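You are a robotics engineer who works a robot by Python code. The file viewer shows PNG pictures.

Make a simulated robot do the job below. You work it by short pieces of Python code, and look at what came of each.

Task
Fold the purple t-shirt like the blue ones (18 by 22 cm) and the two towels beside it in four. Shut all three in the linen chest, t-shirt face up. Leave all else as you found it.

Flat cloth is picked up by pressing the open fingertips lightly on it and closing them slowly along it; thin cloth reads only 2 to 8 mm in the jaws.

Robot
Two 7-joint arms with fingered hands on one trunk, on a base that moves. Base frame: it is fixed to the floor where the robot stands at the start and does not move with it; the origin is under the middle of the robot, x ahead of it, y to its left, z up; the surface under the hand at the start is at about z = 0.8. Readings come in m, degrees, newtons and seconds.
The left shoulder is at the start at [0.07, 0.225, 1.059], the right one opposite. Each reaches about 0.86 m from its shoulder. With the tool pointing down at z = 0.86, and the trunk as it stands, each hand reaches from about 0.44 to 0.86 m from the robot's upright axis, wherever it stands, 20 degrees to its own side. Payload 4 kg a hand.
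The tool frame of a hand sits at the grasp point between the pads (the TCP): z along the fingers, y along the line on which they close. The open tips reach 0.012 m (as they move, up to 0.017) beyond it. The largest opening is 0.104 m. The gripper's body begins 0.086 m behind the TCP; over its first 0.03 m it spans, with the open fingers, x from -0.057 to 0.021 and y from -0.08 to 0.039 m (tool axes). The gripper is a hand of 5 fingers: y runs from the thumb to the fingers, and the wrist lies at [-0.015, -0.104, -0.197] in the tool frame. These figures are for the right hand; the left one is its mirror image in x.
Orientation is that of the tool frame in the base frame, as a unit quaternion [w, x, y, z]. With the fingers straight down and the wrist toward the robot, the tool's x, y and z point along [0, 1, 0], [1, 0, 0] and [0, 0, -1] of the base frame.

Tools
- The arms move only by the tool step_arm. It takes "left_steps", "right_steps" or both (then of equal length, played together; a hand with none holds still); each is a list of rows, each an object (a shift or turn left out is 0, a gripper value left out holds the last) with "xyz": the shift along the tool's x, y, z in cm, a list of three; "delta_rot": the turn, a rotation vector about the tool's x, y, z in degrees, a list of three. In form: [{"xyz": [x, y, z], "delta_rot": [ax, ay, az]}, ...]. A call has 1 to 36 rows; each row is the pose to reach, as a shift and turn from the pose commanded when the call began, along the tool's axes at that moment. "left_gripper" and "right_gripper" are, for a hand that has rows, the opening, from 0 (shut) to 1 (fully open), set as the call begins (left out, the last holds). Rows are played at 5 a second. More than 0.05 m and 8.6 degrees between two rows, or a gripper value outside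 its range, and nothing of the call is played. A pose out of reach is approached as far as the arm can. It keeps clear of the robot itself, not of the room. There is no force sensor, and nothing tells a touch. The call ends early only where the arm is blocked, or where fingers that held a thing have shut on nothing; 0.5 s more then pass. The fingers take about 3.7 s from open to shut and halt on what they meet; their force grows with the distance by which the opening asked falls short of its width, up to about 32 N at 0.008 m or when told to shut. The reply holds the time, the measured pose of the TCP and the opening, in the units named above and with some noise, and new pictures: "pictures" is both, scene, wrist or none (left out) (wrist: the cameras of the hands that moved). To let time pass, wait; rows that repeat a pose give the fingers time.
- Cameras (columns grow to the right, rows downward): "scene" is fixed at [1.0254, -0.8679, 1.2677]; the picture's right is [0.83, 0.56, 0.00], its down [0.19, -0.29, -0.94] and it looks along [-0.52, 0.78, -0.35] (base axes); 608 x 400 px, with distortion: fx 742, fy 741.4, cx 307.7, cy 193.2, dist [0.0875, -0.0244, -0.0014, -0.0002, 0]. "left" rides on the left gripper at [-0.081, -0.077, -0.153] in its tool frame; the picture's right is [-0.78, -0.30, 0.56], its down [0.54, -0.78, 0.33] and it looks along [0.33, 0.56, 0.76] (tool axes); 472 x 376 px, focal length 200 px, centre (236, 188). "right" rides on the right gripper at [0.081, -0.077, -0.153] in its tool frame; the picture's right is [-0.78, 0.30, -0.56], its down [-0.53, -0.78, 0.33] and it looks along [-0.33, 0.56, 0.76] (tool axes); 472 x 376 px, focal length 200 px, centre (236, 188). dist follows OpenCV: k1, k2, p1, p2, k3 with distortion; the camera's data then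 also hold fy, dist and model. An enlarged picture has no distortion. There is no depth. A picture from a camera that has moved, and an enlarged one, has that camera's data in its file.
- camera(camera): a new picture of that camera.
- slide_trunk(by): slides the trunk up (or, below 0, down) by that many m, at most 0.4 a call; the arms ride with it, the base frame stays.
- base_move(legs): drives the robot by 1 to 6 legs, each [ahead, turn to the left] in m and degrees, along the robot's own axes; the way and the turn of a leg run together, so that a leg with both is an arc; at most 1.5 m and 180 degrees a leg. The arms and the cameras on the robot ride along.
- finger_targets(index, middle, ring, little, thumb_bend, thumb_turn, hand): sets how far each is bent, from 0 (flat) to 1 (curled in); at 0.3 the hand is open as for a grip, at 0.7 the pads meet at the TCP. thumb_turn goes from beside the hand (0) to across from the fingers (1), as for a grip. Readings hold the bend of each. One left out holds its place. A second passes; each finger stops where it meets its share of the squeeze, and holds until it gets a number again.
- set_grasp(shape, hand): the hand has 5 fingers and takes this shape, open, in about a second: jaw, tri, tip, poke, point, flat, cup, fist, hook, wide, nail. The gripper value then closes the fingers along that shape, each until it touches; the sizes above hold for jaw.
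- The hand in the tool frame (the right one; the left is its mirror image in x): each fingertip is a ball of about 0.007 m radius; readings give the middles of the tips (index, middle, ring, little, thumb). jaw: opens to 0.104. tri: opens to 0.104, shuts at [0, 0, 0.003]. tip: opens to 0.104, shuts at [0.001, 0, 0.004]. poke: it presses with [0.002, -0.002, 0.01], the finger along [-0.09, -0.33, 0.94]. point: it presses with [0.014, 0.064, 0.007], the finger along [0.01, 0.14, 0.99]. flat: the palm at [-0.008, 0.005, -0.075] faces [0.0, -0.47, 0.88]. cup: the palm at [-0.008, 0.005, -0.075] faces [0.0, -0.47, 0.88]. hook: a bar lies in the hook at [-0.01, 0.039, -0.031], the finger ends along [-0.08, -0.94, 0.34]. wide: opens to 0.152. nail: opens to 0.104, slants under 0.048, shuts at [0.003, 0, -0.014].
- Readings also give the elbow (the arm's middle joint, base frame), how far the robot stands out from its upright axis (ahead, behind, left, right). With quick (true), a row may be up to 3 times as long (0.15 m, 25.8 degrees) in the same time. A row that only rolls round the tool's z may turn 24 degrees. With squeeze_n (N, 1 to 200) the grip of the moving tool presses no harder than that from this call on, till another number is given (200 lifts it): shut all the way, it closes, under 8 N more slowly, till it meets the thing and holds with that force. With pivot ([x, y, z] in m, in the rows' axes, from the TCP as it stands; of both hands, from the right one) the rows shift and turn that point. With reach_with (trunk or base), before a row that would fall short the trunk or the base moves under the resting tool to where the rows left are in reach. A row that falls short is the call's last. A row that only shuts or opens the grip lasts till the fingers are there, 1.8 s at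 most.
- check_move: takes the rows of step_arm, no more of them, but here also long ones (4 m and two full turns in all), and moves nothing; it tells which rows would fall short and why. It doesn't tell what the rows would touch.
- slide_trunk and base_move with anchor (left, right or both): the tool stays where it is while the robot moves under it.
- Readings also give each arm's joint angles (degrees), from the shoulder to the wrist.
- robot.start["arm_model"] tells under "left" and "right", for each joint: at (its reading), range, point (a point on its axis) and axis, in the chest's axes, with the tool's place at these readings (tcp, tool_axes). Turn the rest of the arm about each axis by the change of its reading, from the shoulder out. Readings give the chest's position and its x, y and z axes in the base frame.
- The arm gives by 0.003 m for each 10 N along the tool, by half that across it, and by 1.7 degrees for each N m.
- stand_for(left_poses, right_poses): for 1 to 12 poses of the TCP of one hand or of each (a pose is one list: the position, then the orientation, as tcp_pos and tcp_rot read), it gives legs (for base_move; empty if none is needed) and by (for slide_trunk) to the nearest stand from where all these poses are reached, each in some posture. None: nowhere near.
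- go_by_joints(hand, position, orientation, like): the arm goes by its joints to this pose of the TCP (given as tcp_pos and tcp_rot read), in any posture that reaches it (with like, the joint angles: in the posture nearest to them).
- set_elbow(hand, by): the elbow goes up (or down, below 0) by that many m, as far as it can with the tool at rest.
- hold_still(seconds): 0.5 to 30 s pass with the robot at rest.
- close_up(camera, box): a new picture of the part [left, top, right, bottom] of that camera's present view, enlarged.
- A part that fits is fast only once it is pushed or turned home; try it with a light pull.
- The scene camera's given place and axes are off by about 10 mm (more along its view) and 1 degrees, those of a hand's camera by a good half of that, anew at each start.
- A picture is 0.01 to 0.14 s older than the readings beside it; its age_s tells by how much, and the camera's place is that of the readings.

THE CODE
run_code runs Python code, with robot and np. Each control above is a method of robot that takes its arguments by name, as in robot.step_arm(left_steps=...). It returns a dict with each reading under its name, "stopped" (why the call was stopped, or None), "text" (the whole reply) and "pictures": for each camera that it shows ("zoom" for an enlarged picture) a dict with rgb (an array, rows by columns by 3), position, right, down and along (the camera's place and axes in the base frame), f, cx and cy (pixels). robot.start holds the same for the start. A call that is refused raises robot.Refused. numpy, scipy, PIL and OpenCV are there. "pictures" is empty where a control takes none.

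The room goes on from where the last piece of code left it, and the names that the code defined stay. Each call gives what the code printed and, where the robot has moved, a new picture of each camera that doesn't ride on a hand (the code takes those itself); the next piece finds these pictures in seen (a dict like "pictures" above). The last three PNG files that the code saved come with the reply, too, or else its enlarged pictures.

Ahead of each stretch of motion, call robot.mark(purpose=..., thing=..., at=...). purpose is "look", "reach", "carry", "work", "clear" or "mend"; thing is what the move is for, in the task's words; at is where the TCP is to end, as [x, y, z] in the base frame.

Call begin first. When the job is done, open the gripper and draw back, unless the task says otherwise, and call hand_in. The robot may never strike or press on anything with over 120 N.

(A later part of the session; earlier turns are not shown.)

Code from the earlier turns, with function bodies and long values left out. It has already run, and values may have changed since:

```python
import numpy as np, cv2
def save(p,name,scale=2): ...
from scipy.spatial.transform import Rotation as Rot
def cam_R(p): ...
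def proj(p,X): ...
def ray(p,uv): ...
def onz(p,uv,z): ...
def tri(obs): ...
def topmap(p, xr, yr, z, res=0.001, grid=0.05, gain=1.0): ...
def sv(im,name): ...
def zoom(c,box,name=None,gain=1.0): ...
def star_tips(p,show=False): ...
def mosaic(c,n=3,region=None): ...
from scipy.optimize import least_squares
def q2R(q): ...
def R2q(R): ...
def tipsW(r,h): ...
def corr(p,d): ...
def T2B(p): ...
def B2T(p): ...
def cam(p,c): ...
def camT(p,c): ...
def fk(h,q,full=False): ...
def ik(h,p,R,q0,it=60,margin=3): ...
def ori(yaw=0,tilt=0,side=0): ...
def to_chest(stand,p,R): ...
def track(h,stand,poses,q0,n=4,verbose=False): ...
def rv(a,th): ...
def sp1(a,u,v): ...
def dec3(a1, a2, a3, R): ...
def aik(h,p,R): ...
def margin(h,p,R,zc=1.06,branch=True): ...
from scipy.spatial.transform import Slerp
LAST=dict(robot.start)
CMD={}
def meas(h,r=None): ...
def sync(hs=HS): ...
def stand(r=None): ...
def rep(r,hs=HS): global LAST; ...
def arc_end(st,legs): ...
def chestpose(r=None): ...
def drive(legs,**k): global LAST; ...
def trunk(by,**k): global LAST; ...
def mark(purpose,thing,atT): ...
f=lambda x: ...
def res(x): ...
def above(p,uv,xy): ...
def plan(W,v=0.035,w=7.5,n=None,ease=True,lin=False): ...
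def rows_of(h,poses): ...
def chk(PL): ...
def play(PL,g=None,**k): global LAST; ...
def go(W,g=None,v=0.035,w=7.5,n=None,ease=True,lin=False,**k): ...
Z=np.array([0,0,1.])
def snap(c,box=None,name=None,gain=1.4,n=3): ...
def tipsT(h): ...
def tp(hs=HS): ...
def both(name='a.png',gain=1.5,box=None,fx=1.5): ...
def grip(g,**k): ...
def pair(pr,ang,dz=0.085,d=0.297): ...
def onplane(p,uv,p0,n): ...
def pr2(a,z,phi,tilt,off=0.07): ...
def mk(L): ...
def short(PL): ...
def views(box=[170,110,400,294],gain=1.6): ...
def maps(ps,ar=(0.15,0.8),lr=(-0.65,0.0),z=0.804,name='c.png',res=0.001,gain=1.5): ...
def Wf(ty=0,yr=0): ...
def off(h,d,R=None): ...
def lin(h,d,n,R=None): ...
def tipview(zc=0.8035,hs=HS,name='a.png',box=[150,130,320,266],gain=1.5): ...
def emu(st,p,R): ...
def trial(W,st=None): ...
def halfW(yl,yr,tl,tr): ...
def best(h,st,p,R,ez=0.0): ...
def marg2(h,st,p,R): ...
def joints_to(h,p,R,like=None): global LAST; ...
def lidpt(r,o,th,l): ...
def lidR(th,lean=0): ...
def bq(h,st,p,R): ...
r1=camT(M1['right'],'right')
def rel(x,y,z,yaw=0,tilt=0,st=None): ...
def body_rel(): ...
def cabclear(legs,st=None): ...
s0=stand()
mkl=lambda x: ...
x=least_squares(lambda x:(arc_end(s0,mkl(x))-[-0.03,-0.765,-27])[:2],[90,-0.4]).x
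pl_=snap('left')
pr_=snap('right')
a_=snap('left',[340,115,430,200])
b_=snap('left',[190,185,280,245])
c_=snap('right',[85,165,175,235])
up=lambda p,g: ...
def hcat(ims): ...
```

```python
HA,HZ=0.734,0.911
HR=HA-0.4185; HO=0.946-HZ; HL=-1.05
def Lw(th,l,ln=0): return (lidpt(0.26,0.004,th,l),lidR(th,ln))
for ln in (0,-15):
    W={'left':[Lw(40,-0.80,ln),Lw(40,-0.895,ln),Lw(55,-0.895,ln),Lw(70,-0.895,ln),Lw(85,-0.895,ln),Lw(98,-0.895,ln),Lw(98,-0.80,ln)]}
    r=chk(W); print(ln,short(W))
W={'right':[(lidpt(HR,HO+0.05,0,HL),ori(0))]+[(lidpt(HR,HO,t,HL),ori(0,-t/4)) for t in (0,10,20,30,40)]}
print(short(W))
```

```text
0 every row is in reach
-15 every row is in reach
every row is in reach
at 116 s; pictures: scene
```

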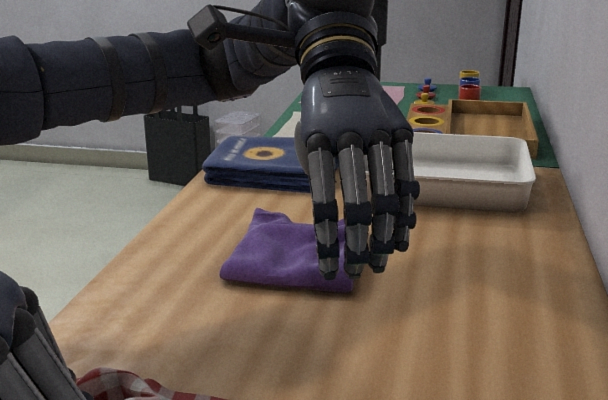

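```python
mark('reach','linen chest',lidpt(HR,HO,0,HL))
Lp,LR_=Lw(40,-0.81,-10)
PL=plan({'left':[(0.2*CMD['left'][0]+0.8*Lp,Slerp([0,1],Rot.from_matrix([CMD['left'][1],LR_]))(0.7).as_matrix()),(Lp,LR_)],'right':[(lidpt(HR,HO+0.045,0,HL),ori(0)),(lidpt(HR,HO,0,HL),ori(0))]},v=0.025,w=8)
print(short(PL)); r=play(PL,{'left':0.4,'right':0.35}); print(B2T(LAST['left_elbow']),B2T(LAST['right_elbow']))
ims=[snap('left',n=2),snap('right',[152,130,322,266])]
sv(hcat([np.clip(ims[0]['rgb']*1.3,0,255).astype(np.uint8),np.clip(ims[1]['rgb']*1.7,0,255).astype(np.uint8)]),'a.png')
```

```text
every row is in reach
t=120.0 stopped: stopped in row 13 (left hand): the arm was blocked; the commanded pose is now the measured one stand [ -0.041  -0.761 -28.75    1.099]
   left [ 0.5378 -0.8079  1.0811] err mm [ 0.4  2.1 -0.1] deg 4.5 w 0.0429 q [  9  46   0 110 162 -27 -53]
   right [ 0.4188 -1.0499  0.9557] err mm [0.3 0.1 9.7] deg 0.2 w 0.0346 q [ 98  33 -90 107  70 -67  51]
clock: 120.0
left_tcp_pos: [0.8051, -0.542, 1.0811]
left_tcp_rot: [0.704, 0.622, 0.309, -0.15]
left_grip_width: 0.0429
left_shape: jaw
left_bend: [0.54, 0.54, 0.54, 0.54, 0.53, 1.0]
left_fingertips: [[-0.0059, 0.0278, 0.0045], [0.0101, 0.0279, 0.0041], [0.027, 0.0293, -0.0001], [0.0433, 0.0309, -0.0122], [-0.0002, -0.0292, 0.0034]]
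left_joint angles: [9.3, 45.5, 0.2, 109.8, 161.5, -26.6, -52.9]
left_elbow: [0.429, -0.276, 0.874]
right_tcp_pos: [0.7873, -0.8111, 0.9557]
right_tcp_rot: [-0.001, 0.556, 0.831, -0.001]
right_grip_width: 0.0346
right_shape: jaw
right_bend: [0.56, 0.55, 0.56, 0.55, 0.57, 1.0]
right_fingertips: [[0.0053, 0.0253, 0.0041], [-0.0106, 0.0262, 0.0043], [-0.0274, 0.0261, 0.0], [-0.0435, 0.0278, -0.012], [0.0, -0.0254, 0.0031]]
right_joint angles: [98.3, 32.9, -90.5, 107.0, 70.1, -66.8, 50.8]
right_elbow: [0.562, -1.143, 1.141]
left joints allow a turn about the tool's z of: [160.0, -50.0]
right joints allow a turn about the tool's z of: [160.0, -180.0]
trunk travel left (down, up): [-0.594, 0.346]
robot x, y, heading: [0.2509, -0.7211, -6.6]
stands out: [0.61, 0.27, 0.54, 0.45]
chest position: [0.252, -0.7194, 1.0994]
chest axes: [[0.9939, -0.1106, 0.0], [0.1106, 0.9939, 0.0003], [0.0, -0.0003, 1.0]]
stopped in row 13 (left hand): the arm was blocked; the commanded pose is now the measured one
[ 0.29145482 -0.4186539   0.874     ] [ 0.08403143 -1.27091767  1.141     ]
at 120 s; pictures: scene, a.png
```

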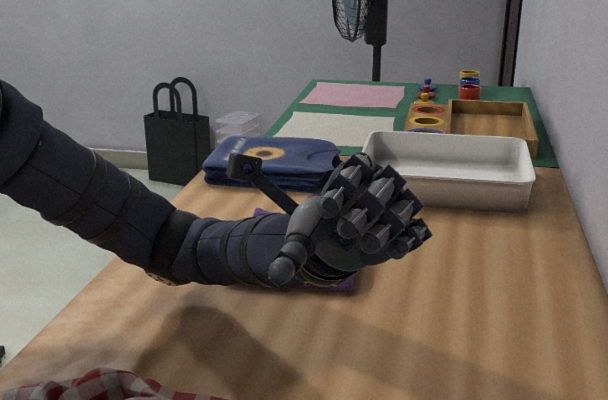

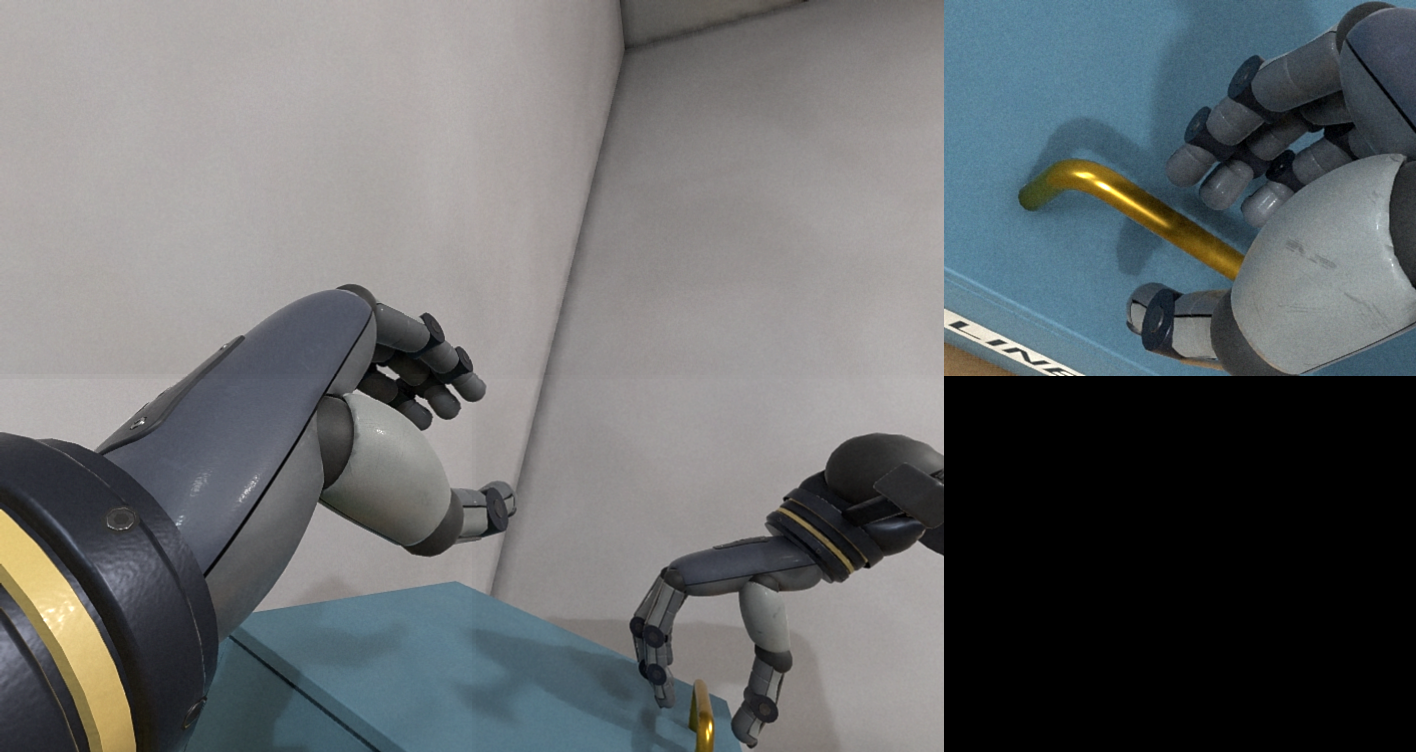

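```python
zs_=snap('scene',[80,170,400,380]); sv(cv2.resize(np.clip(zs_['rgb']*1.7,0,255).astype(np.uint8),None,fx=2,fy=2,interpolation=cv2.INTER_CUBIC),'b.png')
def fam(h,p,R,step=3,st=None):
    st=st or stand(); Q,E,m=aik(h,*to_chest(st,p,R)); sg=1 if h=='left' else -1
    k=(E[:,1]*sg>0.1)&(Q[:,1]<120)&(Q[:,0]>-40)
    for q,e in list(zip(Q[k],E[k]))[::step]: print('   ',q.round(),e.round(2),'z %.2f'%(e[2]+st[3]))
fam('left',*CMD['left'],step=2)
for th in (55,70,98): print(th); fam('left',*Lw(th,-0.895,-10),step=3)
```

```text
[  47.  -21.   62.  110.   74. -101.  -14.] [ 0.31  0.12 -0.21] z 0.89
    [ 38. -16.  52. 110.  81. -91. -12.] [ 0.28  0.15 -0.24] z 0.85
    [ 31.  -9.  43. 110.  87. -81. -11.] [ 0.25  0.18 -0.27] z 0.83
    [ 25.  -2.  35. 110.  94. -71. -11.] [ 0.22  0.22 -0.29] z 0.81
    [ 20.   6.  28. 110. 101. -61. -12.] [ 0.2   0.27 -0.3 ] z 0.80
    [ 16.  15.  21. 110. 109. -51. -15.] [ 0.18  0.32 -0.3 ] z 0.80
    [ 13.  24.  15. 110. 119. -42. -21.] [ 0.16  0.36 -0.29] z 0.81
    [ 11.  33.   9. 110. 134. -34. -31.] [ 0.14  0.41 -0.27] z 0.83
    [  9.  43.   2. 110. 154. -28. -47.] [ 0.13  0.45 -0.24] z 0.86
    [  16.   66.  -22.  110. -143.  -30.  -99.] [ 0.13  0.52 -0.13] z 0.97
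    [  31.   74.  -43.  110. -126.  -38. -112.] [ 0.14  0.54 -0.08] z 1.02
    [  68.   78.  -86.  110. -114.  -46. -119.] [ 0.15  0.54 -0.03] z 1.07
    [ 108.   75. -132.  110. -104.  -56. -124.] [0.17 0.54 0.02] z 1.12
    [  47.  -21.   62.  110. -106.  101.  166.] [ 0.31  0.12 -0.21] z 0.89
    [ 38. -16.  52. 110. -99.  91. 168.] [ 0.28  0.15 -0.24] z 0.85
    [ 31.  -9.  43. 110. -93.  81. 169.] [ 0.25  0.18 -0.27] z 0.83
    [ 25.  -2.  35. 110. -86.  71. 169.] [ 0.22  0.22 -0.29] z 0.81
    [ 20.   6.  28. 110. -79.  61. 168.] [ 0.2   0.27 -0.3 ] z 0.80
    [ 16.  15.  21. 110. -71.  51. 165.] [ 0.18  0.32 -0.3 ] z 0.80
    [ 13.  24.  15. 110. -61.  42. 159.] [ 0.16  0.36 -0.29] z 0.81
    [ 11.  33.   9. 110. -46.  34. 149.] [ 0.14  0.41 -0.27] z 0.83
    [  9.  43.   2. 110. -26.  28. 133.] [ 0.13  0.45 -0.24] z 0.86
    [ 10.  52.  -5. 110.   0.  25. 111.] [ 0.12  0.48 -0.2 ] z 0.90
    [ 13.  61. -15. 110.  26.  28.  89.] [ 0.12  0.51 -0.15] z 0.95
    [ 22.  70. -31. 110.  47.  34.  74.] [ 0.13  0.53 -0.11] z 0.99
    [ 46.  77. -61. 110.  61.  42.  64.] [ 0.14  0.54 -0.06] z 1.04
    [  90.   78. -112.  110.   71.   51.   58.] [ 0.16  0.54 -0.01] z 1.09
    [ 118.   71. -146.  110.   79.   61.   55.] [0.18 0.53 0.04] z 1.14
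55
    [ 43. -22.  42. 105.  63. -74.   1.] [ 0.3   0.12 -0.22] z 0.88
    [ 35. -10.  28. 105.  71. -60.   7.] [ 0.27  0.17 -0.26] z 0.84
    [ 30.   2.  16. 105.  79. -46.  12.] [ 0.25  0.24 -0.28] z 0.82
    [ 28.  16.   5. 105.  88. -32.  14.] [ 0.23  0.32 -0.27] z 0.83
    [ 28.  30.  -7. 105. 100. -17.  12.] [ 0.22  0.39 -0.24] z 0.85
    [ 32.  43. -21. 105. 163.  -5. -41.] [ 0.22  0.45 -0.2 ] z 0.90
    [  43.   55.  -41.  105. -104.  -14. -124.] [ 0.22  0.49 -0.14] z 0.96
    [  65.   63.  -72.  105.  -89.  -29. -129.] [ 0.22  0.51 -0.06] z 1.04
    [  96.   63. -111.  105.  -81.  -44. -126.] [0.24 0.51 0.01] z 1.11
    [ 117.   55. -141.  105.  -73.  -58. -122.] [0.26 0.49 0.08] z 1.18
    [ 115.  -22.  137.  105.   -2. -114.  -59.] [0.36 0.11 0.12] z 1.22
    [  30.    2.   16.  105. -101.   46. -168.] [ 0.25  0.24 -0.28] z 0.82
    [  28.   16.    5.  105.  -92.   32. -166.] [ 0.23  0.32 -0.27] z 0.83
    [  28.   30.   -7.  105.  -80.   17. -168.] [ 0.22  0.39 -0.24] z 0.85
    [ 38.  51. -33. 105.  64.  10.  64.] [ 0.22  0.48 -0.16] z 0.94
    [ 56.  61. -60. 105.  87.  24.  52.] [ 0.22  0.51 -0.09] z 1.01
    [ 86.  64. -98. 105.  97.  39.  53.] [ 0.23  0.51 -0.01] z 1.09
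    [ 112.   58. -132.  105.  105.   53.   56.] [0.25 0.5  0.06] z 1.16
70
    [ 57. -21.  49.  97.  46. -77.  14.] [ 0.34  0.12 -0.16] z 0.94
    [ 48. -12.  34.  97.  54. -66.  24.] [ 0.32  0.17 -0.21] z 0.89
    [ 42.   0.  21.  97.  62. -54.  32.] [ 0.3   0.23 -0.23] z 0.87
    [ 38.  13.   9.  97.  68. -42.  40.] [ 0.29  0.3  -0.24] z 0.86
    [ 38.  26.  -3.  97.  72. -28.  48.] [ 0.27  0.37 -0.22] z 0.88
    [ 40.  39. -17.  97.  74. -15.  59.] [ 0.25  0.43 -0.19] z 0.91
    [ 49.  51. -35.  97.  25.  -3. 120.] [ 0.24  0.47 -0.13] z 0.97
    [  66.   59.  -62.   97.  -73.  -13. -131.] [ 0.24  0.5  -0.07] z 1.03
    [  92.   62.  -97.   97.  -73.  -26. -118.] [0.24 0.51 0.  ] z 1.10
    [ 116.   57. -130.   97.  -69.  -39. -110.] [0.25 0.49 0.07] z 1.17
    [125. -12. 145.  97. -19. -95. -54.] [0.34 0.17 0.17] z 1.27
    [116. -22. 130.  97.  -6. -98. -40.] [0.36 0.12 0.13] z 1.23
    [  51.  -15.   39.   97. -128.   70. -159.] [ 0.33  0.15 -0.19] z 0.91
    [  44.   -4.   25.   97. -121.   58. -151.] [ 0.31  0.21 -0.23] z 0.87
    [  39.    8.   13.   97. -114.   46. -143.] [ 0.29  0.28 -0.24] z 0.86
    [  38.   21.    1.   97. -109.   33. -135.] [ 0.27  0.35 -0.23] z 0.87
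    [  39.   35.  -12.   97. -106.   20. -125.] [ 0.26  0.41 -0.2 ] z 0.90
    [  45.   47.  -28.   97. -117.    6. -102.] [ 0.25  0.46 -0.15] z 0.95
    [ 59.  57. -52.  97. 112.   8.  41.] [ 0.24  0.49 -0.09] z 1.01
    [ 83.  62. -85.  97. 106.  22.  58.] [ 0.24  0.51 -0.02] z 1.08
    [ 109.   59. -120.   97.  110.   35.   67.] [0.25 0.5  0.05] z 1.15
    [ 125.   50. -146.   97.  115.   48.   75.] [0.26 0.47 0.11] z 1.21
98
    [106. -14. 110.  70. -14. -75.   1.] [0.38 0.16 0.08] z 1.18
    [ 95. -16.  93.  70.  -2. -77.  12.] [0.39 0.15 0.03] z 1.13
    [ 85. -15.  75.  70.  10. -76.  23.] [ 0.39  0.16 -0.02] z 1.08
    [ 76. -11.  58.  70.  22. -73.  34.] [ 0.39  0.18 -0.07] z 1.03
    [ 68.  -5.  42.  70.  33. -68.  44.] [ 0.38  0.21 -0.11] z 0.99
    [ 62.   4.  27.  70.  44. -62.  53.] [ 0.37  0.25 -0.14] z 0.96
    [ 59.  13.  12.  70.  54. -54.  61.] [ 0.35  0.3  -0.15] z 0.95
    [ 58.  23.  -3.  70.  63. -45.  69.] [ 0.34  0.35 -0.14] z 0.96
    [ 60.  33. -18.  70.  73. -35.  75.] [ 0.32  0.4  -0.12] z 0.98
    [ 66.  42. -37.  70.  84. -25.  79.] [ 0.31  0.44 -0.09] z 1.01
    [ 77.  48. -59.  70. 100. -14.  78.] [ 0.3   0.46 -0.04] z 1.06
    [ 91.  51. -86.  70. 153.  -5.  38.] [0.29 0.47 0.01] z 1.11
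    [ 107.   50. -113.   70. -110.  -10.  -44.] [0.29 0.46 0.06] z 1.16
    [ 119.   44. -137.   70.  -89.  -21.  -51.] [0.29 0.44 0.11] z 1.21
    [119.  -5. 138.  70. -33. -68. -15.] [0.36 0.21 0.15] z 1.25
    [112. -11. 122.  70. -22. -73.  -6.] [0.38 0.18 0.11] z 1.21
    [  76.  -11.   58.   70. -158.   73. -146.] [ 0.39  0.18 -0.07] z 1.03
    [  68.   -5.   42.   70. -147.   68. -136.] [ 0.38  0.21 -0.11] z 0.99
    [  62.    4.   27.   70. -136.   62. -127.] [ 0.37  0.25 -0.14] z 0.96
    [  59.   13.   12.   70. -126.   54. -119.] [ 0.35  0.3  -0.15] z 0.95
    [  58.   23.   -3.   70. -117.   45. -111.] [ 0.34  0.35 -0.14] z 0.96
    [  60.   33.  -18.   70. -107.   35. -105.] [ 0.32  0.4  -0.12] z 0.98
    [  66.   42.  -37.   70.  -96.   25. -101.] [ 0.31  0.44 -0.09] z 1.01
    [  77.   48.  -59.   70.  -80.   14. -102.] [ 0.3   0.46 -0.04] z 1.06
    [  91.   51.  -86.   70.  -27.    5. -142.] [0.29 0.47 0.01] z 1.11
    [ 111.   48. -121.   70.   79.   14.  131.] [0.29 0.46 0.08] z 1.17
    [ 122.   41. -144.   70.   95.   24.  130.] [0.3  0.43 0.12] z 1.22
    [117.  -7. 133.  70. 150.  70. 168.] [0.37 0.2  0.14] z 1.24
at 120 s; pictures: b.png
```

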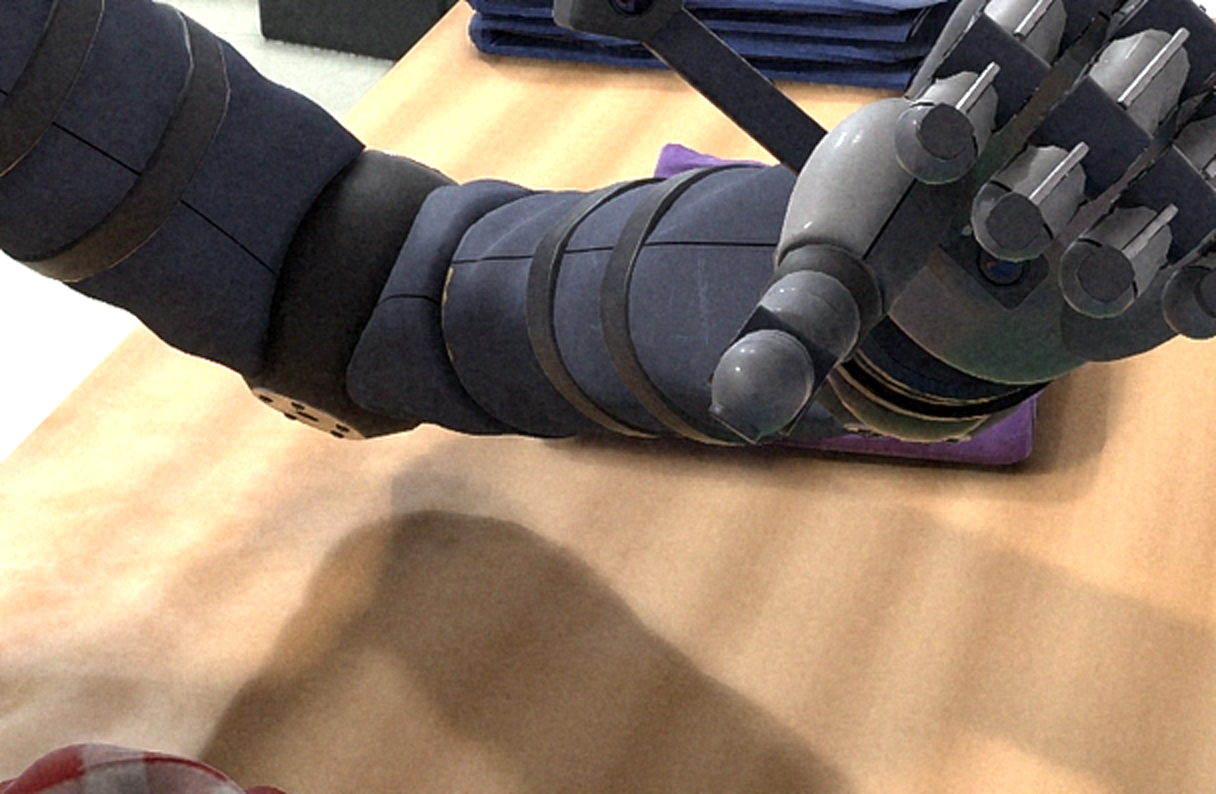

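```python
def nat(h,st,p,R,zmin=0.99):
    Q,E,m=aik(h,*to_chest(st,p,R)); sg=1 if h=='left' else -1
    ok=(E[:,2]+st[3]>zmin)&(E[:,1]*sg>0.15)&(E[:,2]<0.2)&(Q[:,5]<-15)&(Q[:,4]>-30)&(Q[:,1]<120)
    if not ok.any(): return None
    i=np.argmax(m[ok]); return (round(m[ok][i]),round(E[ok][i,2]+st[3],2),Q[ok][i,4:].round().astype(int).tolist())
for zc in (1.1,1.25):
  st=stand()[:3]+(zc,)
  for ln,r_,l_ in ((20,0.28,-0.895),(45,0.328,-0.897),(70,0.33,-0.91),(90,0.33,-0.92)):
    print(zc,ln,[nat('left',st,lidpt(r_,0.004,t,l_),lidR(t,ln)) for t in (40,55,70,85,98)])
```

```text
1.1 20 [(14, np.float64(1.0), [-29, -34, 135]), (23, np.float64(1.0), [17, -35, 107]), (39, np.float64(1.0), [47, -46, 84]), (61, np.float64(1.05), [65, -51, 77]), (54, np.float64(1.09), [74, -58, 67])]
1.1 45 [(1, np.float64(1.02), [0, -79, 97]), (18, np.float64(1.0), [25, -84, 77]), (43, np.float64(1.14), [54, -69, 87]), (55, np.float64(1.21), [84, -60, 72]), None]
1.1 70 [(9, np.float64(1.26), [28, -104, 124]), (27, np.float64(1.26), [48, -85, 106]), (38, np.float64(1.28), [70, -73, 86]), (41, np.float64(1.28), [93, -72, 57]), None]
1.1 90 [None, (16, np.float64(1.3), [56, -99, 98]), (25, np.float64(1.29), [67, -90, 74]), None, None]
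1.25 20 [None, (27, np.float64(0.99), [22, -23, 69]), (38, np.float64(1.0), [43, -45, 54]), (56, np.float64(1.07), [54, -48, 64]), (62, np.float64(1.15), [76, -45, 63])]
1.25 45 [(7, np.float64(1.26), [-29, -88, 142]), (13, np.float64(1.0), [6, -69, 66]), (32, np.float64(1.04), [21, -82, 53]), (60, np.float64(1.26), [65, -54, 81]), (45, np.float64(1.24), [62, -70, 53])]
1.25 70 [(10, np.float64(1.09), [-28, -104, 87]), (18, np.float64(0.99), [-23, -92, 35]), (39, np.float64(1.34), [48, -74, 99]), (48, np.float64(1.35), [73, -67, 74]), None]
1.25 90 [(8, np.float64(1.43), [53, -105, 154]), (20, np.float64(1.42), [49, -95, 121]), (31, np.float64(1.41), [62, -81, 95]), (38, np.float64(1.38), [78, -77, 64]), None]
at 120 s; pictures: none, as the robot has not moved
```

```python
def Lw(th,out=0,ln=38,dth=0):
    R=lidR(th+dth,ln); return (lidpt(0.312,0.004,th,-0.897)-out*R[:,2],R)
mark('reach','linen chest',lidpt(HR,HO,0,HL))
p_,R_=Lw(58,0.08,dth=4)
Rm=Slerp([0,1],Rot.from_matrix([CMD['left'][1],R_]))(0.5).as_matrix()
r=go({'left':[(0.4*CMD['left'][0]+0.6*p_,Rm)],'right':[(lidpt(HR,HO,0,HL),ori(0))]},v=0.025,w=6); print(B2T(LAST['left_elbow']))
if not r['stopped'] and LAST['left_elbow'][2]>0.9:
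    r=go({'left':[(p_,R_)],'right':[CMD['right']]},{'right':0},v=0.025,w=4); print(B2T(LAST['left_elbow'])); tp(['right'])
ims=[snap('left',n=2),snap('right',[152,130,322,266])]
sv(hcat([np.clip(ims[0]['rgb']*1.3,0,255).astype(np.uint8),np.clip(ims[1]['rgb']*1.7,0,255).astype(np.uint8)]),'a.png')
```

```text
t=120.9 stopped: stopped in row 1 (left hand): the arm was blocked; the commanded pose is now the measured one stand [ -0.042  -0.762 -28.762   1.099]
   left [ 0.5383 -0.808   1.0819] err mm [ -6.2  15.5 -83.3] deg 24.7 w 0.0429 q [ 10  43   3 110 153 -28 -45]
   right [ 0.4183 -1.0507  0.955 ] err mm [-0.2 -0.7  9. ] deg 0.2 w 0.0346 q [ 98  33 -90 107  70 -67  51]
clock: 120.9
left_tcp_pos: [0.8056, -0.5419, 1.0819]
left_tcp_rot: [0.699, 0.626, 0.312, -0.148]
left_grip_width: 0.0429
left_shape: jaw
left_bend: [0.54, 0.54, 0.54, 0.54, 0.53, 1.0]
left_fingertips: [[-0.0059, 0.0278, 0.0045], [0.0101, 0.0279, 0.0041], [0.027, 0.0293, -0.0001], [0.0433, 0.0309, -0.0122], [-0.0002, -0.0292, 0.0034]]
left_joint angles: [9.5, 43.0, 2.7, 109.8, 152.6, -27.7, -45.3]
left_elbow: [0.43, -0.286, 0.865]
right_tcp_pos: [0.7871, -0.812, 0.955]
right_tcp_rot: [-0.001, 0.556, 0.831, -0.001]
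right_grip_width: 0.0346
right_shape: jaw
right_bend: [0.56, 0.55, 0.56, 0.55, 0.57, 1.0]
right_fingertips: [[0.0053, 0.0253, 0.0041], [-0.0106, 0.0262, 0.0043], [-0.0274, 0.0261, 0.0], [-0.0435, 0.0278, -0.012], [0.0, -0.0254, 0.0031]]
right_joint angles: [98.2, 32.9, -90.5, 107.1, 70.0, -66.8, 50.9]
right_elbow: [0.562, -1.144, 1.14]
left joints allow a turn about the tool's z of: [160.0, -50.0]
right joints allow a turn about the tool's z of: [160.0, -180.0]
trunk travel left (down, up): [-0.595, 0.345]
robot x, y, heading: [0.2509, -0.7211, -6.6]
stands out: [0.61, 0.27, 0.52, 0.45]
chest position: [0.2518, -0.7203, 1.0994]
chest axes: [[0.9938, -0.1108, 0.0001], [0.1108, 0.9938, 0.0012], [-0.0002, -0.0012, 1.0]]
stopped in row 1 (left hand): the arm was blocked; the commanded pose is now the measured one
[ 0.28856867 -0.42828043  0.865     ]
at 121 s; pictures: scene, a.png
```

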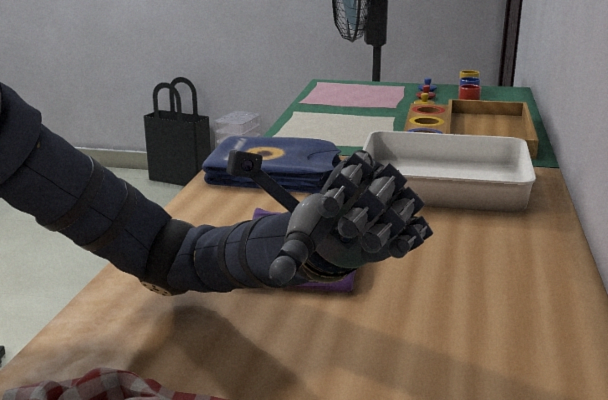

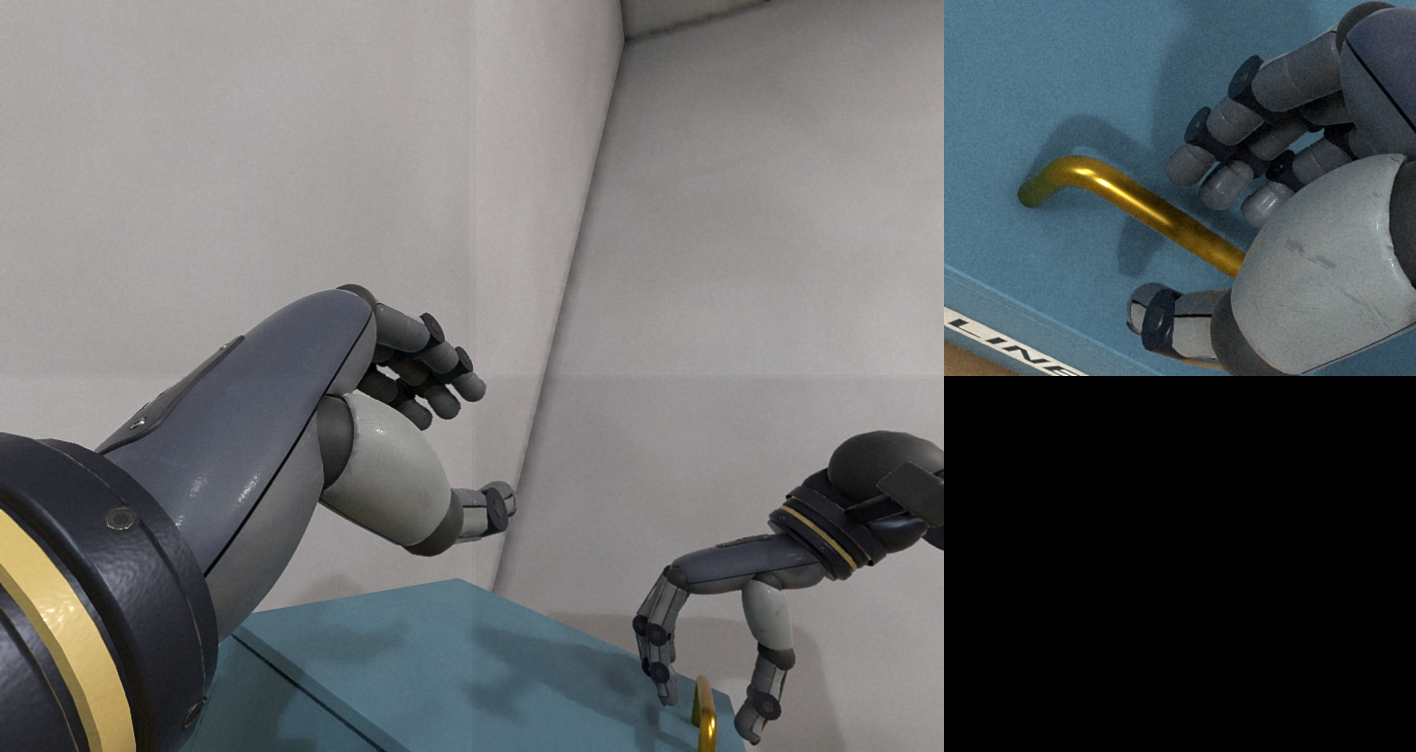

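```python
mark('mend','linen chest',CMD['left'][0]+0.14*Z)
r=trunk(0.14,anchor='right'); print(B2T(LAST['left_elbow']),LAST['chest axes'])
fam('left',*Lw(58,0.08,dth=4),step=3)
```

```text
t=123.5 stopped: None stand [ -0.041  -0.761 -28.75    1.241]
   left [ 0.5393 -0.8066  1.2211] err mm [0. 0. 0.] deg 0.0 w 0.0429 q [  9  43   3 110 153 -28 -46]
   right [ 0.419  -1.0497  0.9553] err mm [0. 0. 0.] deg 0.0 w 0.0346 q [ 84  32 -99 106  51 -57  58]
[ 0.28856867 -0.42828043  1.006     ] [[0.9939, -0.1106, -0.0001], [0.1106, 0.9939, -0.0001], [0.0001, 0.0001, 1.0]]
    [ 41. -19.  28. 134.  13. -96.  10.] [ 0.29  0.12 -0.23] z 1.02
    [ 35.  -5.  18. 134.  20. -91.  27.] [ 0.27  0.2  -0.26] z 0.98
    [ 31.  11.  10. 134.  26. -85.  42.] [ 0.25  0.29 -0.27] z 0.97
    [ 29.  27.   3. 134.  29. -77.  58.] [ 0.23  0.38 -0.25] z 0.99
    [ 29.  43.  -6. 134.  31. -68.  73.] [ 0.21  0.45 -0.2 ] z 1.04
    [ 34.  59. -18. 134.  29. -60.  89.] [ 0.19  0.5  -0.13] z 1.11
    [ 55.  73. -44. 134.  25. -52. 108.] [ 0.17  0.54 -0.05] z 1.19
    [ 117.   76. -113.  134.   17.  -46.  129.] [0.16 0.54 0.04] z 1.28
    [  37.  -10.   21.  134. -162.   93. -159.] [ 0.28  0.18 -0.25] z 0.99
    [  32.    6.   13.  134. -156.   87. -143.] [ 0.26  0.26 -0.27] z 0.97
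    [  29.   22.    5.  134. -152.   80. -127.] [ 0.24  0.35 -0.26] z 0.98
    [  29.   38.   -3.  134. -150.   71. -112.] [ 0.21  0.43 -0.22] z 1.02
    [  32.   54.  -13.  134. -150.   63.  -96.] [ 0.19  0.49 -0.16] z 1.08
    [  45.   69.  -32.  134. -153.   54.  -79.] [ 0.17  0.53 -0.08] z 1.16
    [  93.   77.  -87.  134. -160.   48.  -59.] [0.16 0.54 0.01] z 1.25
    [-28. 115.  25. 134.   6. -42. 153.] [0.16 0.52 0.12] z 1.36
at 124 s; pictures: scene
```

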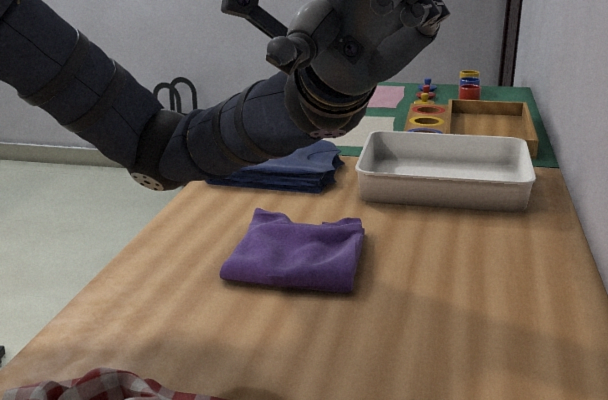

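```python
mark('reach','linen chest',lidpt(HR,HO,0,HL))
hp=(lidpt(HR,HO,0,HL),ori(0))
PL=plan({'left':[(0.5*CMD['left'][0]+0.5*p_,Slerp([0,1],Rot.from_matrix([CMD['left'][1],R_]))(0.5).as_matrix()),(p_,R_)],'right':[hp,hp]},v=0.02,w=5); s=short(PL); print(s)
r=play(PL); print(B2T(LAST['left_elbow']))
if not r['stopped']:
    mark('work','linen chest',lidpt(HR,HO,58,HL))
    r=grip({'right':0}); tp(['right'])
ims=[snap('left',n=2),snap('right',[152,130,322,266])]
sv(hcat([np.clip(ims[0]['rgb']*1.3,0,255).astype(np.uint8),np.clip(ims[1]['rgb']*1.7,0,255).astype(np.uint8)]),'a.png')
print(short({'right':[(lidpt(HR,HO,t,HL),ori(0,-t/4)) for t in (10,20,30,40,50,58)]}))
```

```text
every row is in reach
t=127.2 stopped: None stand [ -0.041  -0.761 -28.75    1.24 ]
   left [ 0.5481 -0.8333  1.2222] err mm [-0.8  0.6  1. ] deg 0.2 w 0.0429 q [ 29  37  -2 134  30 -72  67]
   right [ 0.4181 -1.0501  0.9466] err mm [-0.4 -0.1  0.6] deg 0.2 w 0.0346 q [ 83  32 -99 105  50 -56  58]
[ 0.35120638 -0.49411747  1.019     ]
t=129.0 stopped: None stand [ -0.041  -0.761 -28.75    1.24 ]
   right [ 0.4175 -1.0498  0.945 ] err mm [-1.   0.2 -1. ] deg 0.6 w 0.0 q [ 83  32 -99 105  50 -56  58]
     right tips z [0.942  0.9439 0.9454 0.9565 0.9427] y [ 0.0029 -0.0007  0.0015  0.0101 -0.004 ] [0.71, 0.72, 0.71, 0.69, 0.71, 1.0]
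right hand would fall short: row 6 (row 6: the arm is stretched; short by 0.017 m and 1.0 degrees; the last pose is in reach with the trunk moved by 0.1 m; with reach_with the robot looks for a place from which the rows are in reach)
at 129 s; pictures: scene, a.png
```

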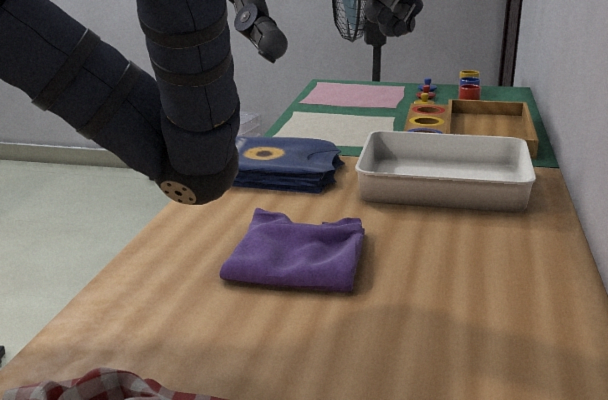

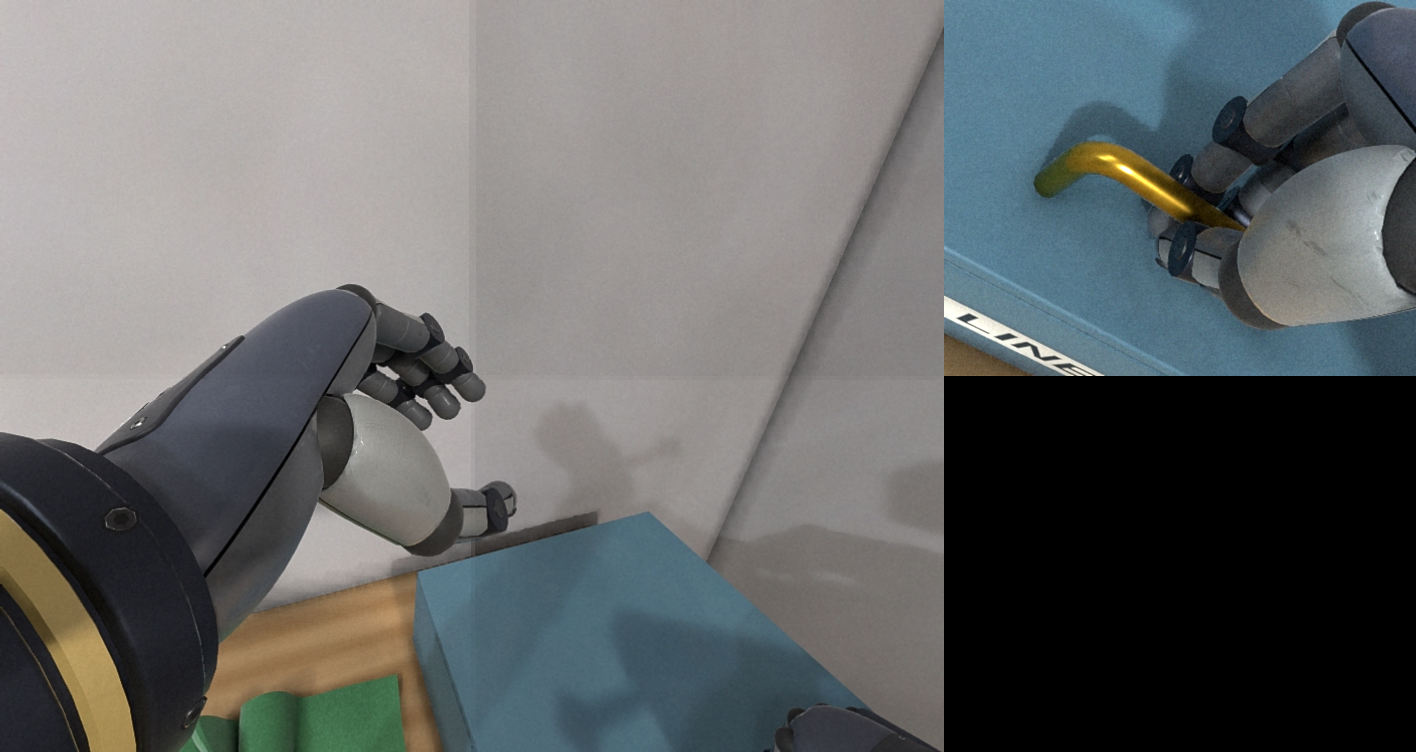

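```python
def Hw(t,k=0.1):
    R=ori(0,-t*k); return (lidpt(HR,0.954-HZ,t,HL)+0.008*R[:,2],R)
print(short({'right':[Hw(t) for t in (10,20,30,40,50,56)]}))
r=go({'right':[Hw(4),Hw(8)]},v=0.01); tp(['right'])
e=np.linalg.norm(meas('right')[0]-CMD['right'][0])
if not r['stopped'] and e<0.006:
    r=go({'right':[Hw(t) for t in (16,24,32,40,48,56)]},v=0.022); tp(['right'])
pl_=snap('left'); pr_=snap('right',n=1)
sv(np.clip(pl_['rgb']*1.4,0,255).astype(np.uint8),'a.png'); sv(up(pr_,1.6),'b.png')
```

```text
every row is in reach
t=130.7 stopped: None stand [ -0.041  -0.761 -28.75    1.24 ]
   right [ 0.4273 -1.05    0.9889] err mm [-0.1  0.  -0.6] deg 0.5 w 0.0 q [ 87  32 -96 105  57 -59  54]
     right tips z [0.9854 0.9878 0.9887 1.0005 0.988 ] y [ 0.0034 -0.0007 -0.0013  0.0087 -0.0001] [0.71, 0.73, 0.72, 0.7, 0.72, 1.0]
t=134.1 stopped: None stand [ -0.038  -0.762 -28.755   1.24 ]
   right [ 0.5949 -1.0501  1.1851] err mm [ 2.5 -0.1 -3.5] deg 0.9 w 0.0 q [103  -4 -83  36  87 -74  12]
     right tips z [1.1806 1.184  1.1854 1.195  1.1855] y [ 0.0051 -0.0007 -0.0012  0.01    0.002 ] [0.7, 0.73, 0.72, 0.7, 0.72, 1.0]
at 134 s; pictures: scene, a.png, b.png
```

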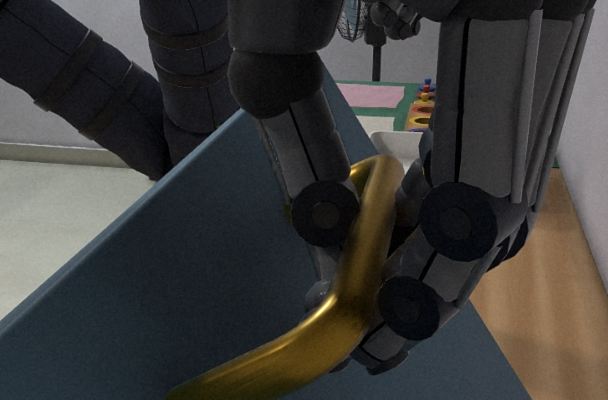

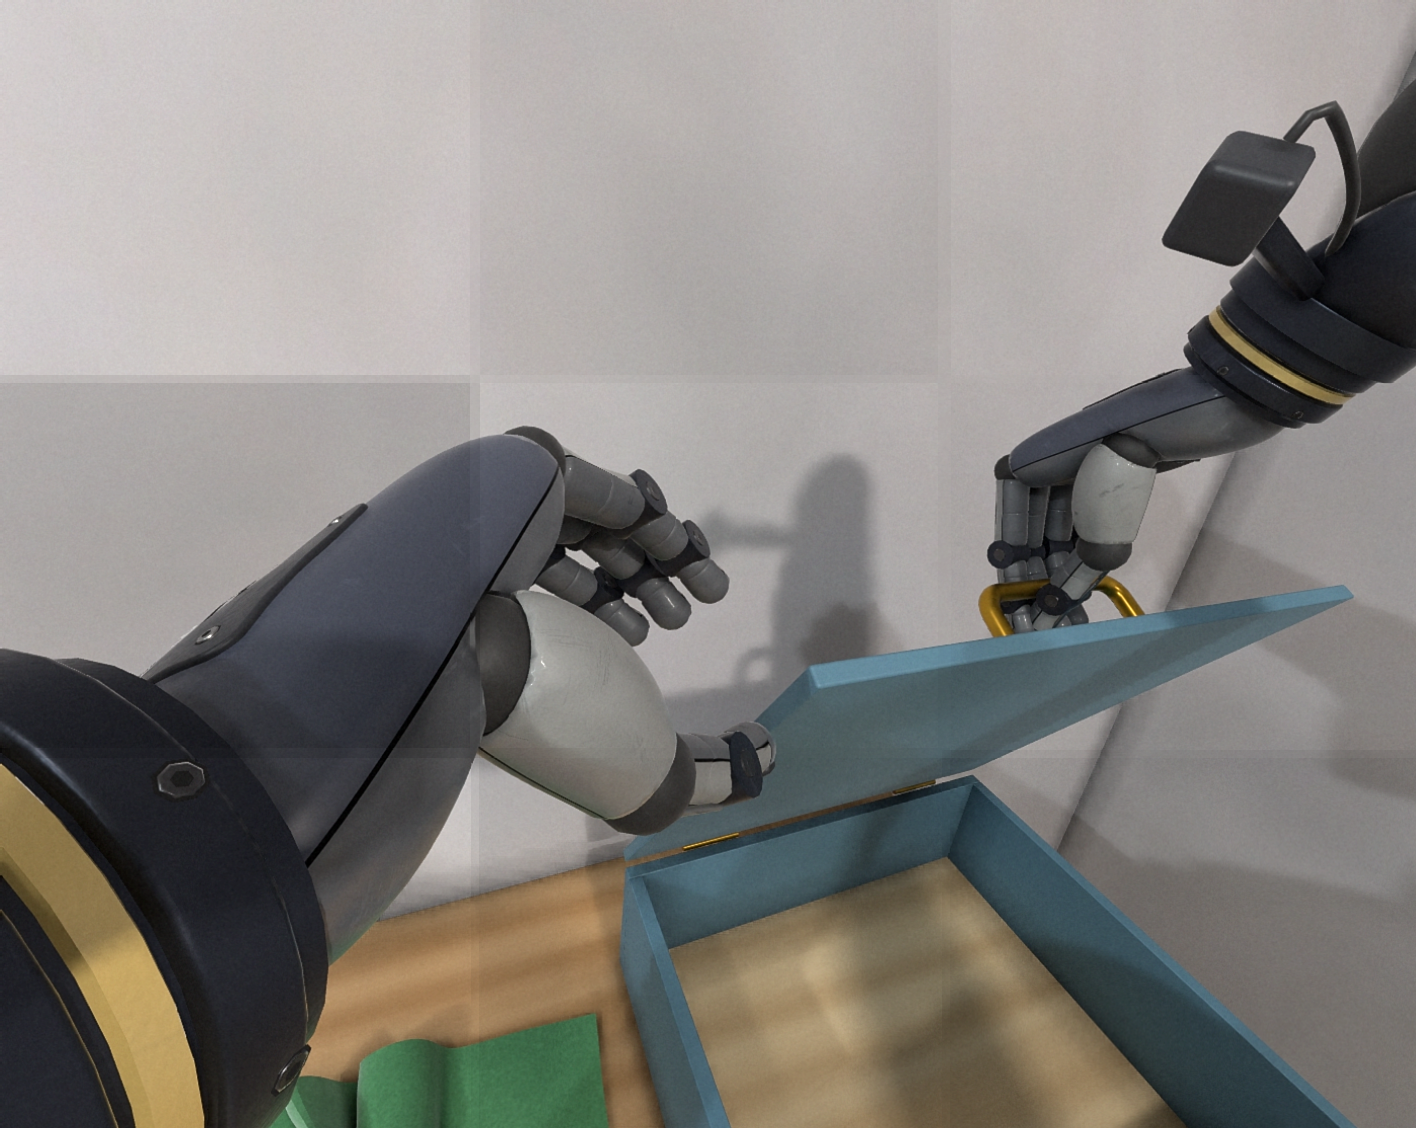

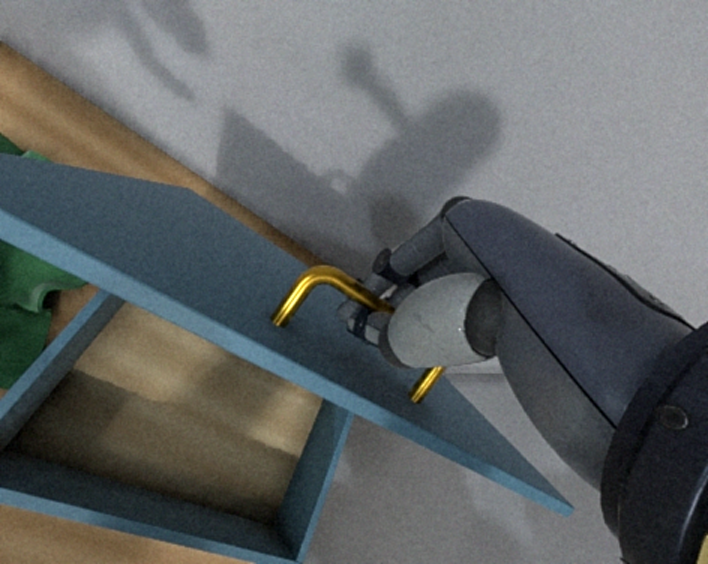

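```python
for n,uv in dict(top=(808,665),bot=(817,686),hingeTop=(625,850),hingeBot=(627,860),rimBL=(627,872)).items(): print(n,onplane(pl_,uv,[0,-0.874,0],[0,1,0]).round(4))
for n,uv in dict(top=(1343,585),bot=(1353,597),rimBR=(975,777)).items(): print(n,onplane(pl_,uv,[0,-1.242,0],[0,1,0]).round(4))
print('inner BR top',onz(pl_,(972,784),0.91).round(3),'inner BL top',onz(pl_,(641,875),0.91).round(3))
c=onz(pl_,(972,784),0.91); print('floor',above(pl_,(947,857),c).round(3))
print('hinge pin',[onplane(pl_,uv,[0.736,0,0],[1,0,0]).round(4) for uv in [(710,842),(915,787)]])
print(Lw(56)[0])
a_=snap('left',[195,245,335,320]); sv(up(a_,1.6),'a.png')
```

```text
top [ 0.556  -0.874   1.2112]
bot [ 0.5488 -0.874   1.2072]
hingeTop [ 0.7424 -0.874   0.921 ]
hingeBot [ 0.7359 -0.874   0.9172]
rimBL [ 0.7339 -0.874   0.9062]
top [ 0.5522 -1.242   1.2122]
bot [ 0.5457 -1.242   1.2075]
rimBR [ 0.7296 -1.242   0.9102]
inner BR top [ 0.723 -1.231  0.91 ] inner BL top [ 0.725 -0.883  0.91 ]
floor [ 0.722 -1.231  0.809]
hinge pin [array([ 0.736 , -0.9464,  0.9121]), array([ 0.736 , -1.168 ,  0.9114])]
[ 0.56284796 -0.897       1.17189649]
at 134 s; pictures: a.png
```

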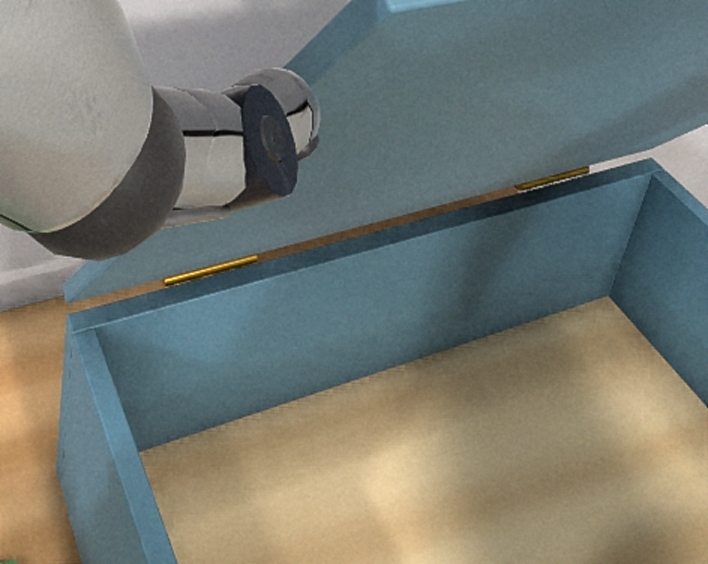

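```python
HA,HZ=0.740,0.912; HR=HA-0.4185
def Lw(th,out=0,ln=38,dth=0):
    R=lidR(th+dth,ln); return (lidpt(0.318,0.003,th,-0.895)-out*R[:,2],R)
def Lo(th): return Lw(th,0,38-(th-57)*0.15,4-(th-57)*0.45)
print(short({'left':[Lw(57.2,0.03,dth=4),Lo(57.2),Lo(65),Lo(75),Lo(85),Lo(94)]}))
mark('reach','linen chest',Lo(57.2)[0])
r=go({'left':[Lw(57.2,0.04,dth=4),Lo(57.2)]},v=0.018)
a_=snap('left',[170,130,330,270]); 
r=grip({'left':0},squeeze_n=15); tp(['left'])
b_=snap('left',[170,130,330,270]); sv(hcat([up(a_,1.4),up(b_,1.4)]),'a.png')
```

```text
every row is in reach
t=136.6 stopped: None stand [ -0.038  -0.762 -28.75    1.24 ]
   left [ 0.5697 -0.8943  1.1816] err mm [-0.6  0.7  0.7] deg 0.2 w 0.0429 q [ 29  29 -12 127  18 -65  66]
t=139.1 stopped: None stand [ -0.038  -0.762 -28.75    1.24 ]
   left [ 0.5699 -0.8947  1.1813] err mm [-0.4  0.3  0.4] deg 0.2 w 0.0053 q [ 29  29 -12 127  18 -65  66]
     left tips z [1.1865 1.1751 1.1662 1.1598 1.1753] y [ 0.0066  0.0091  0.0102  0.0046 -0.0108] [0.7, 0.69, 0.68, 0.71, 0.66, 1.0]
at 139 s; pictures: scene, a.png
```

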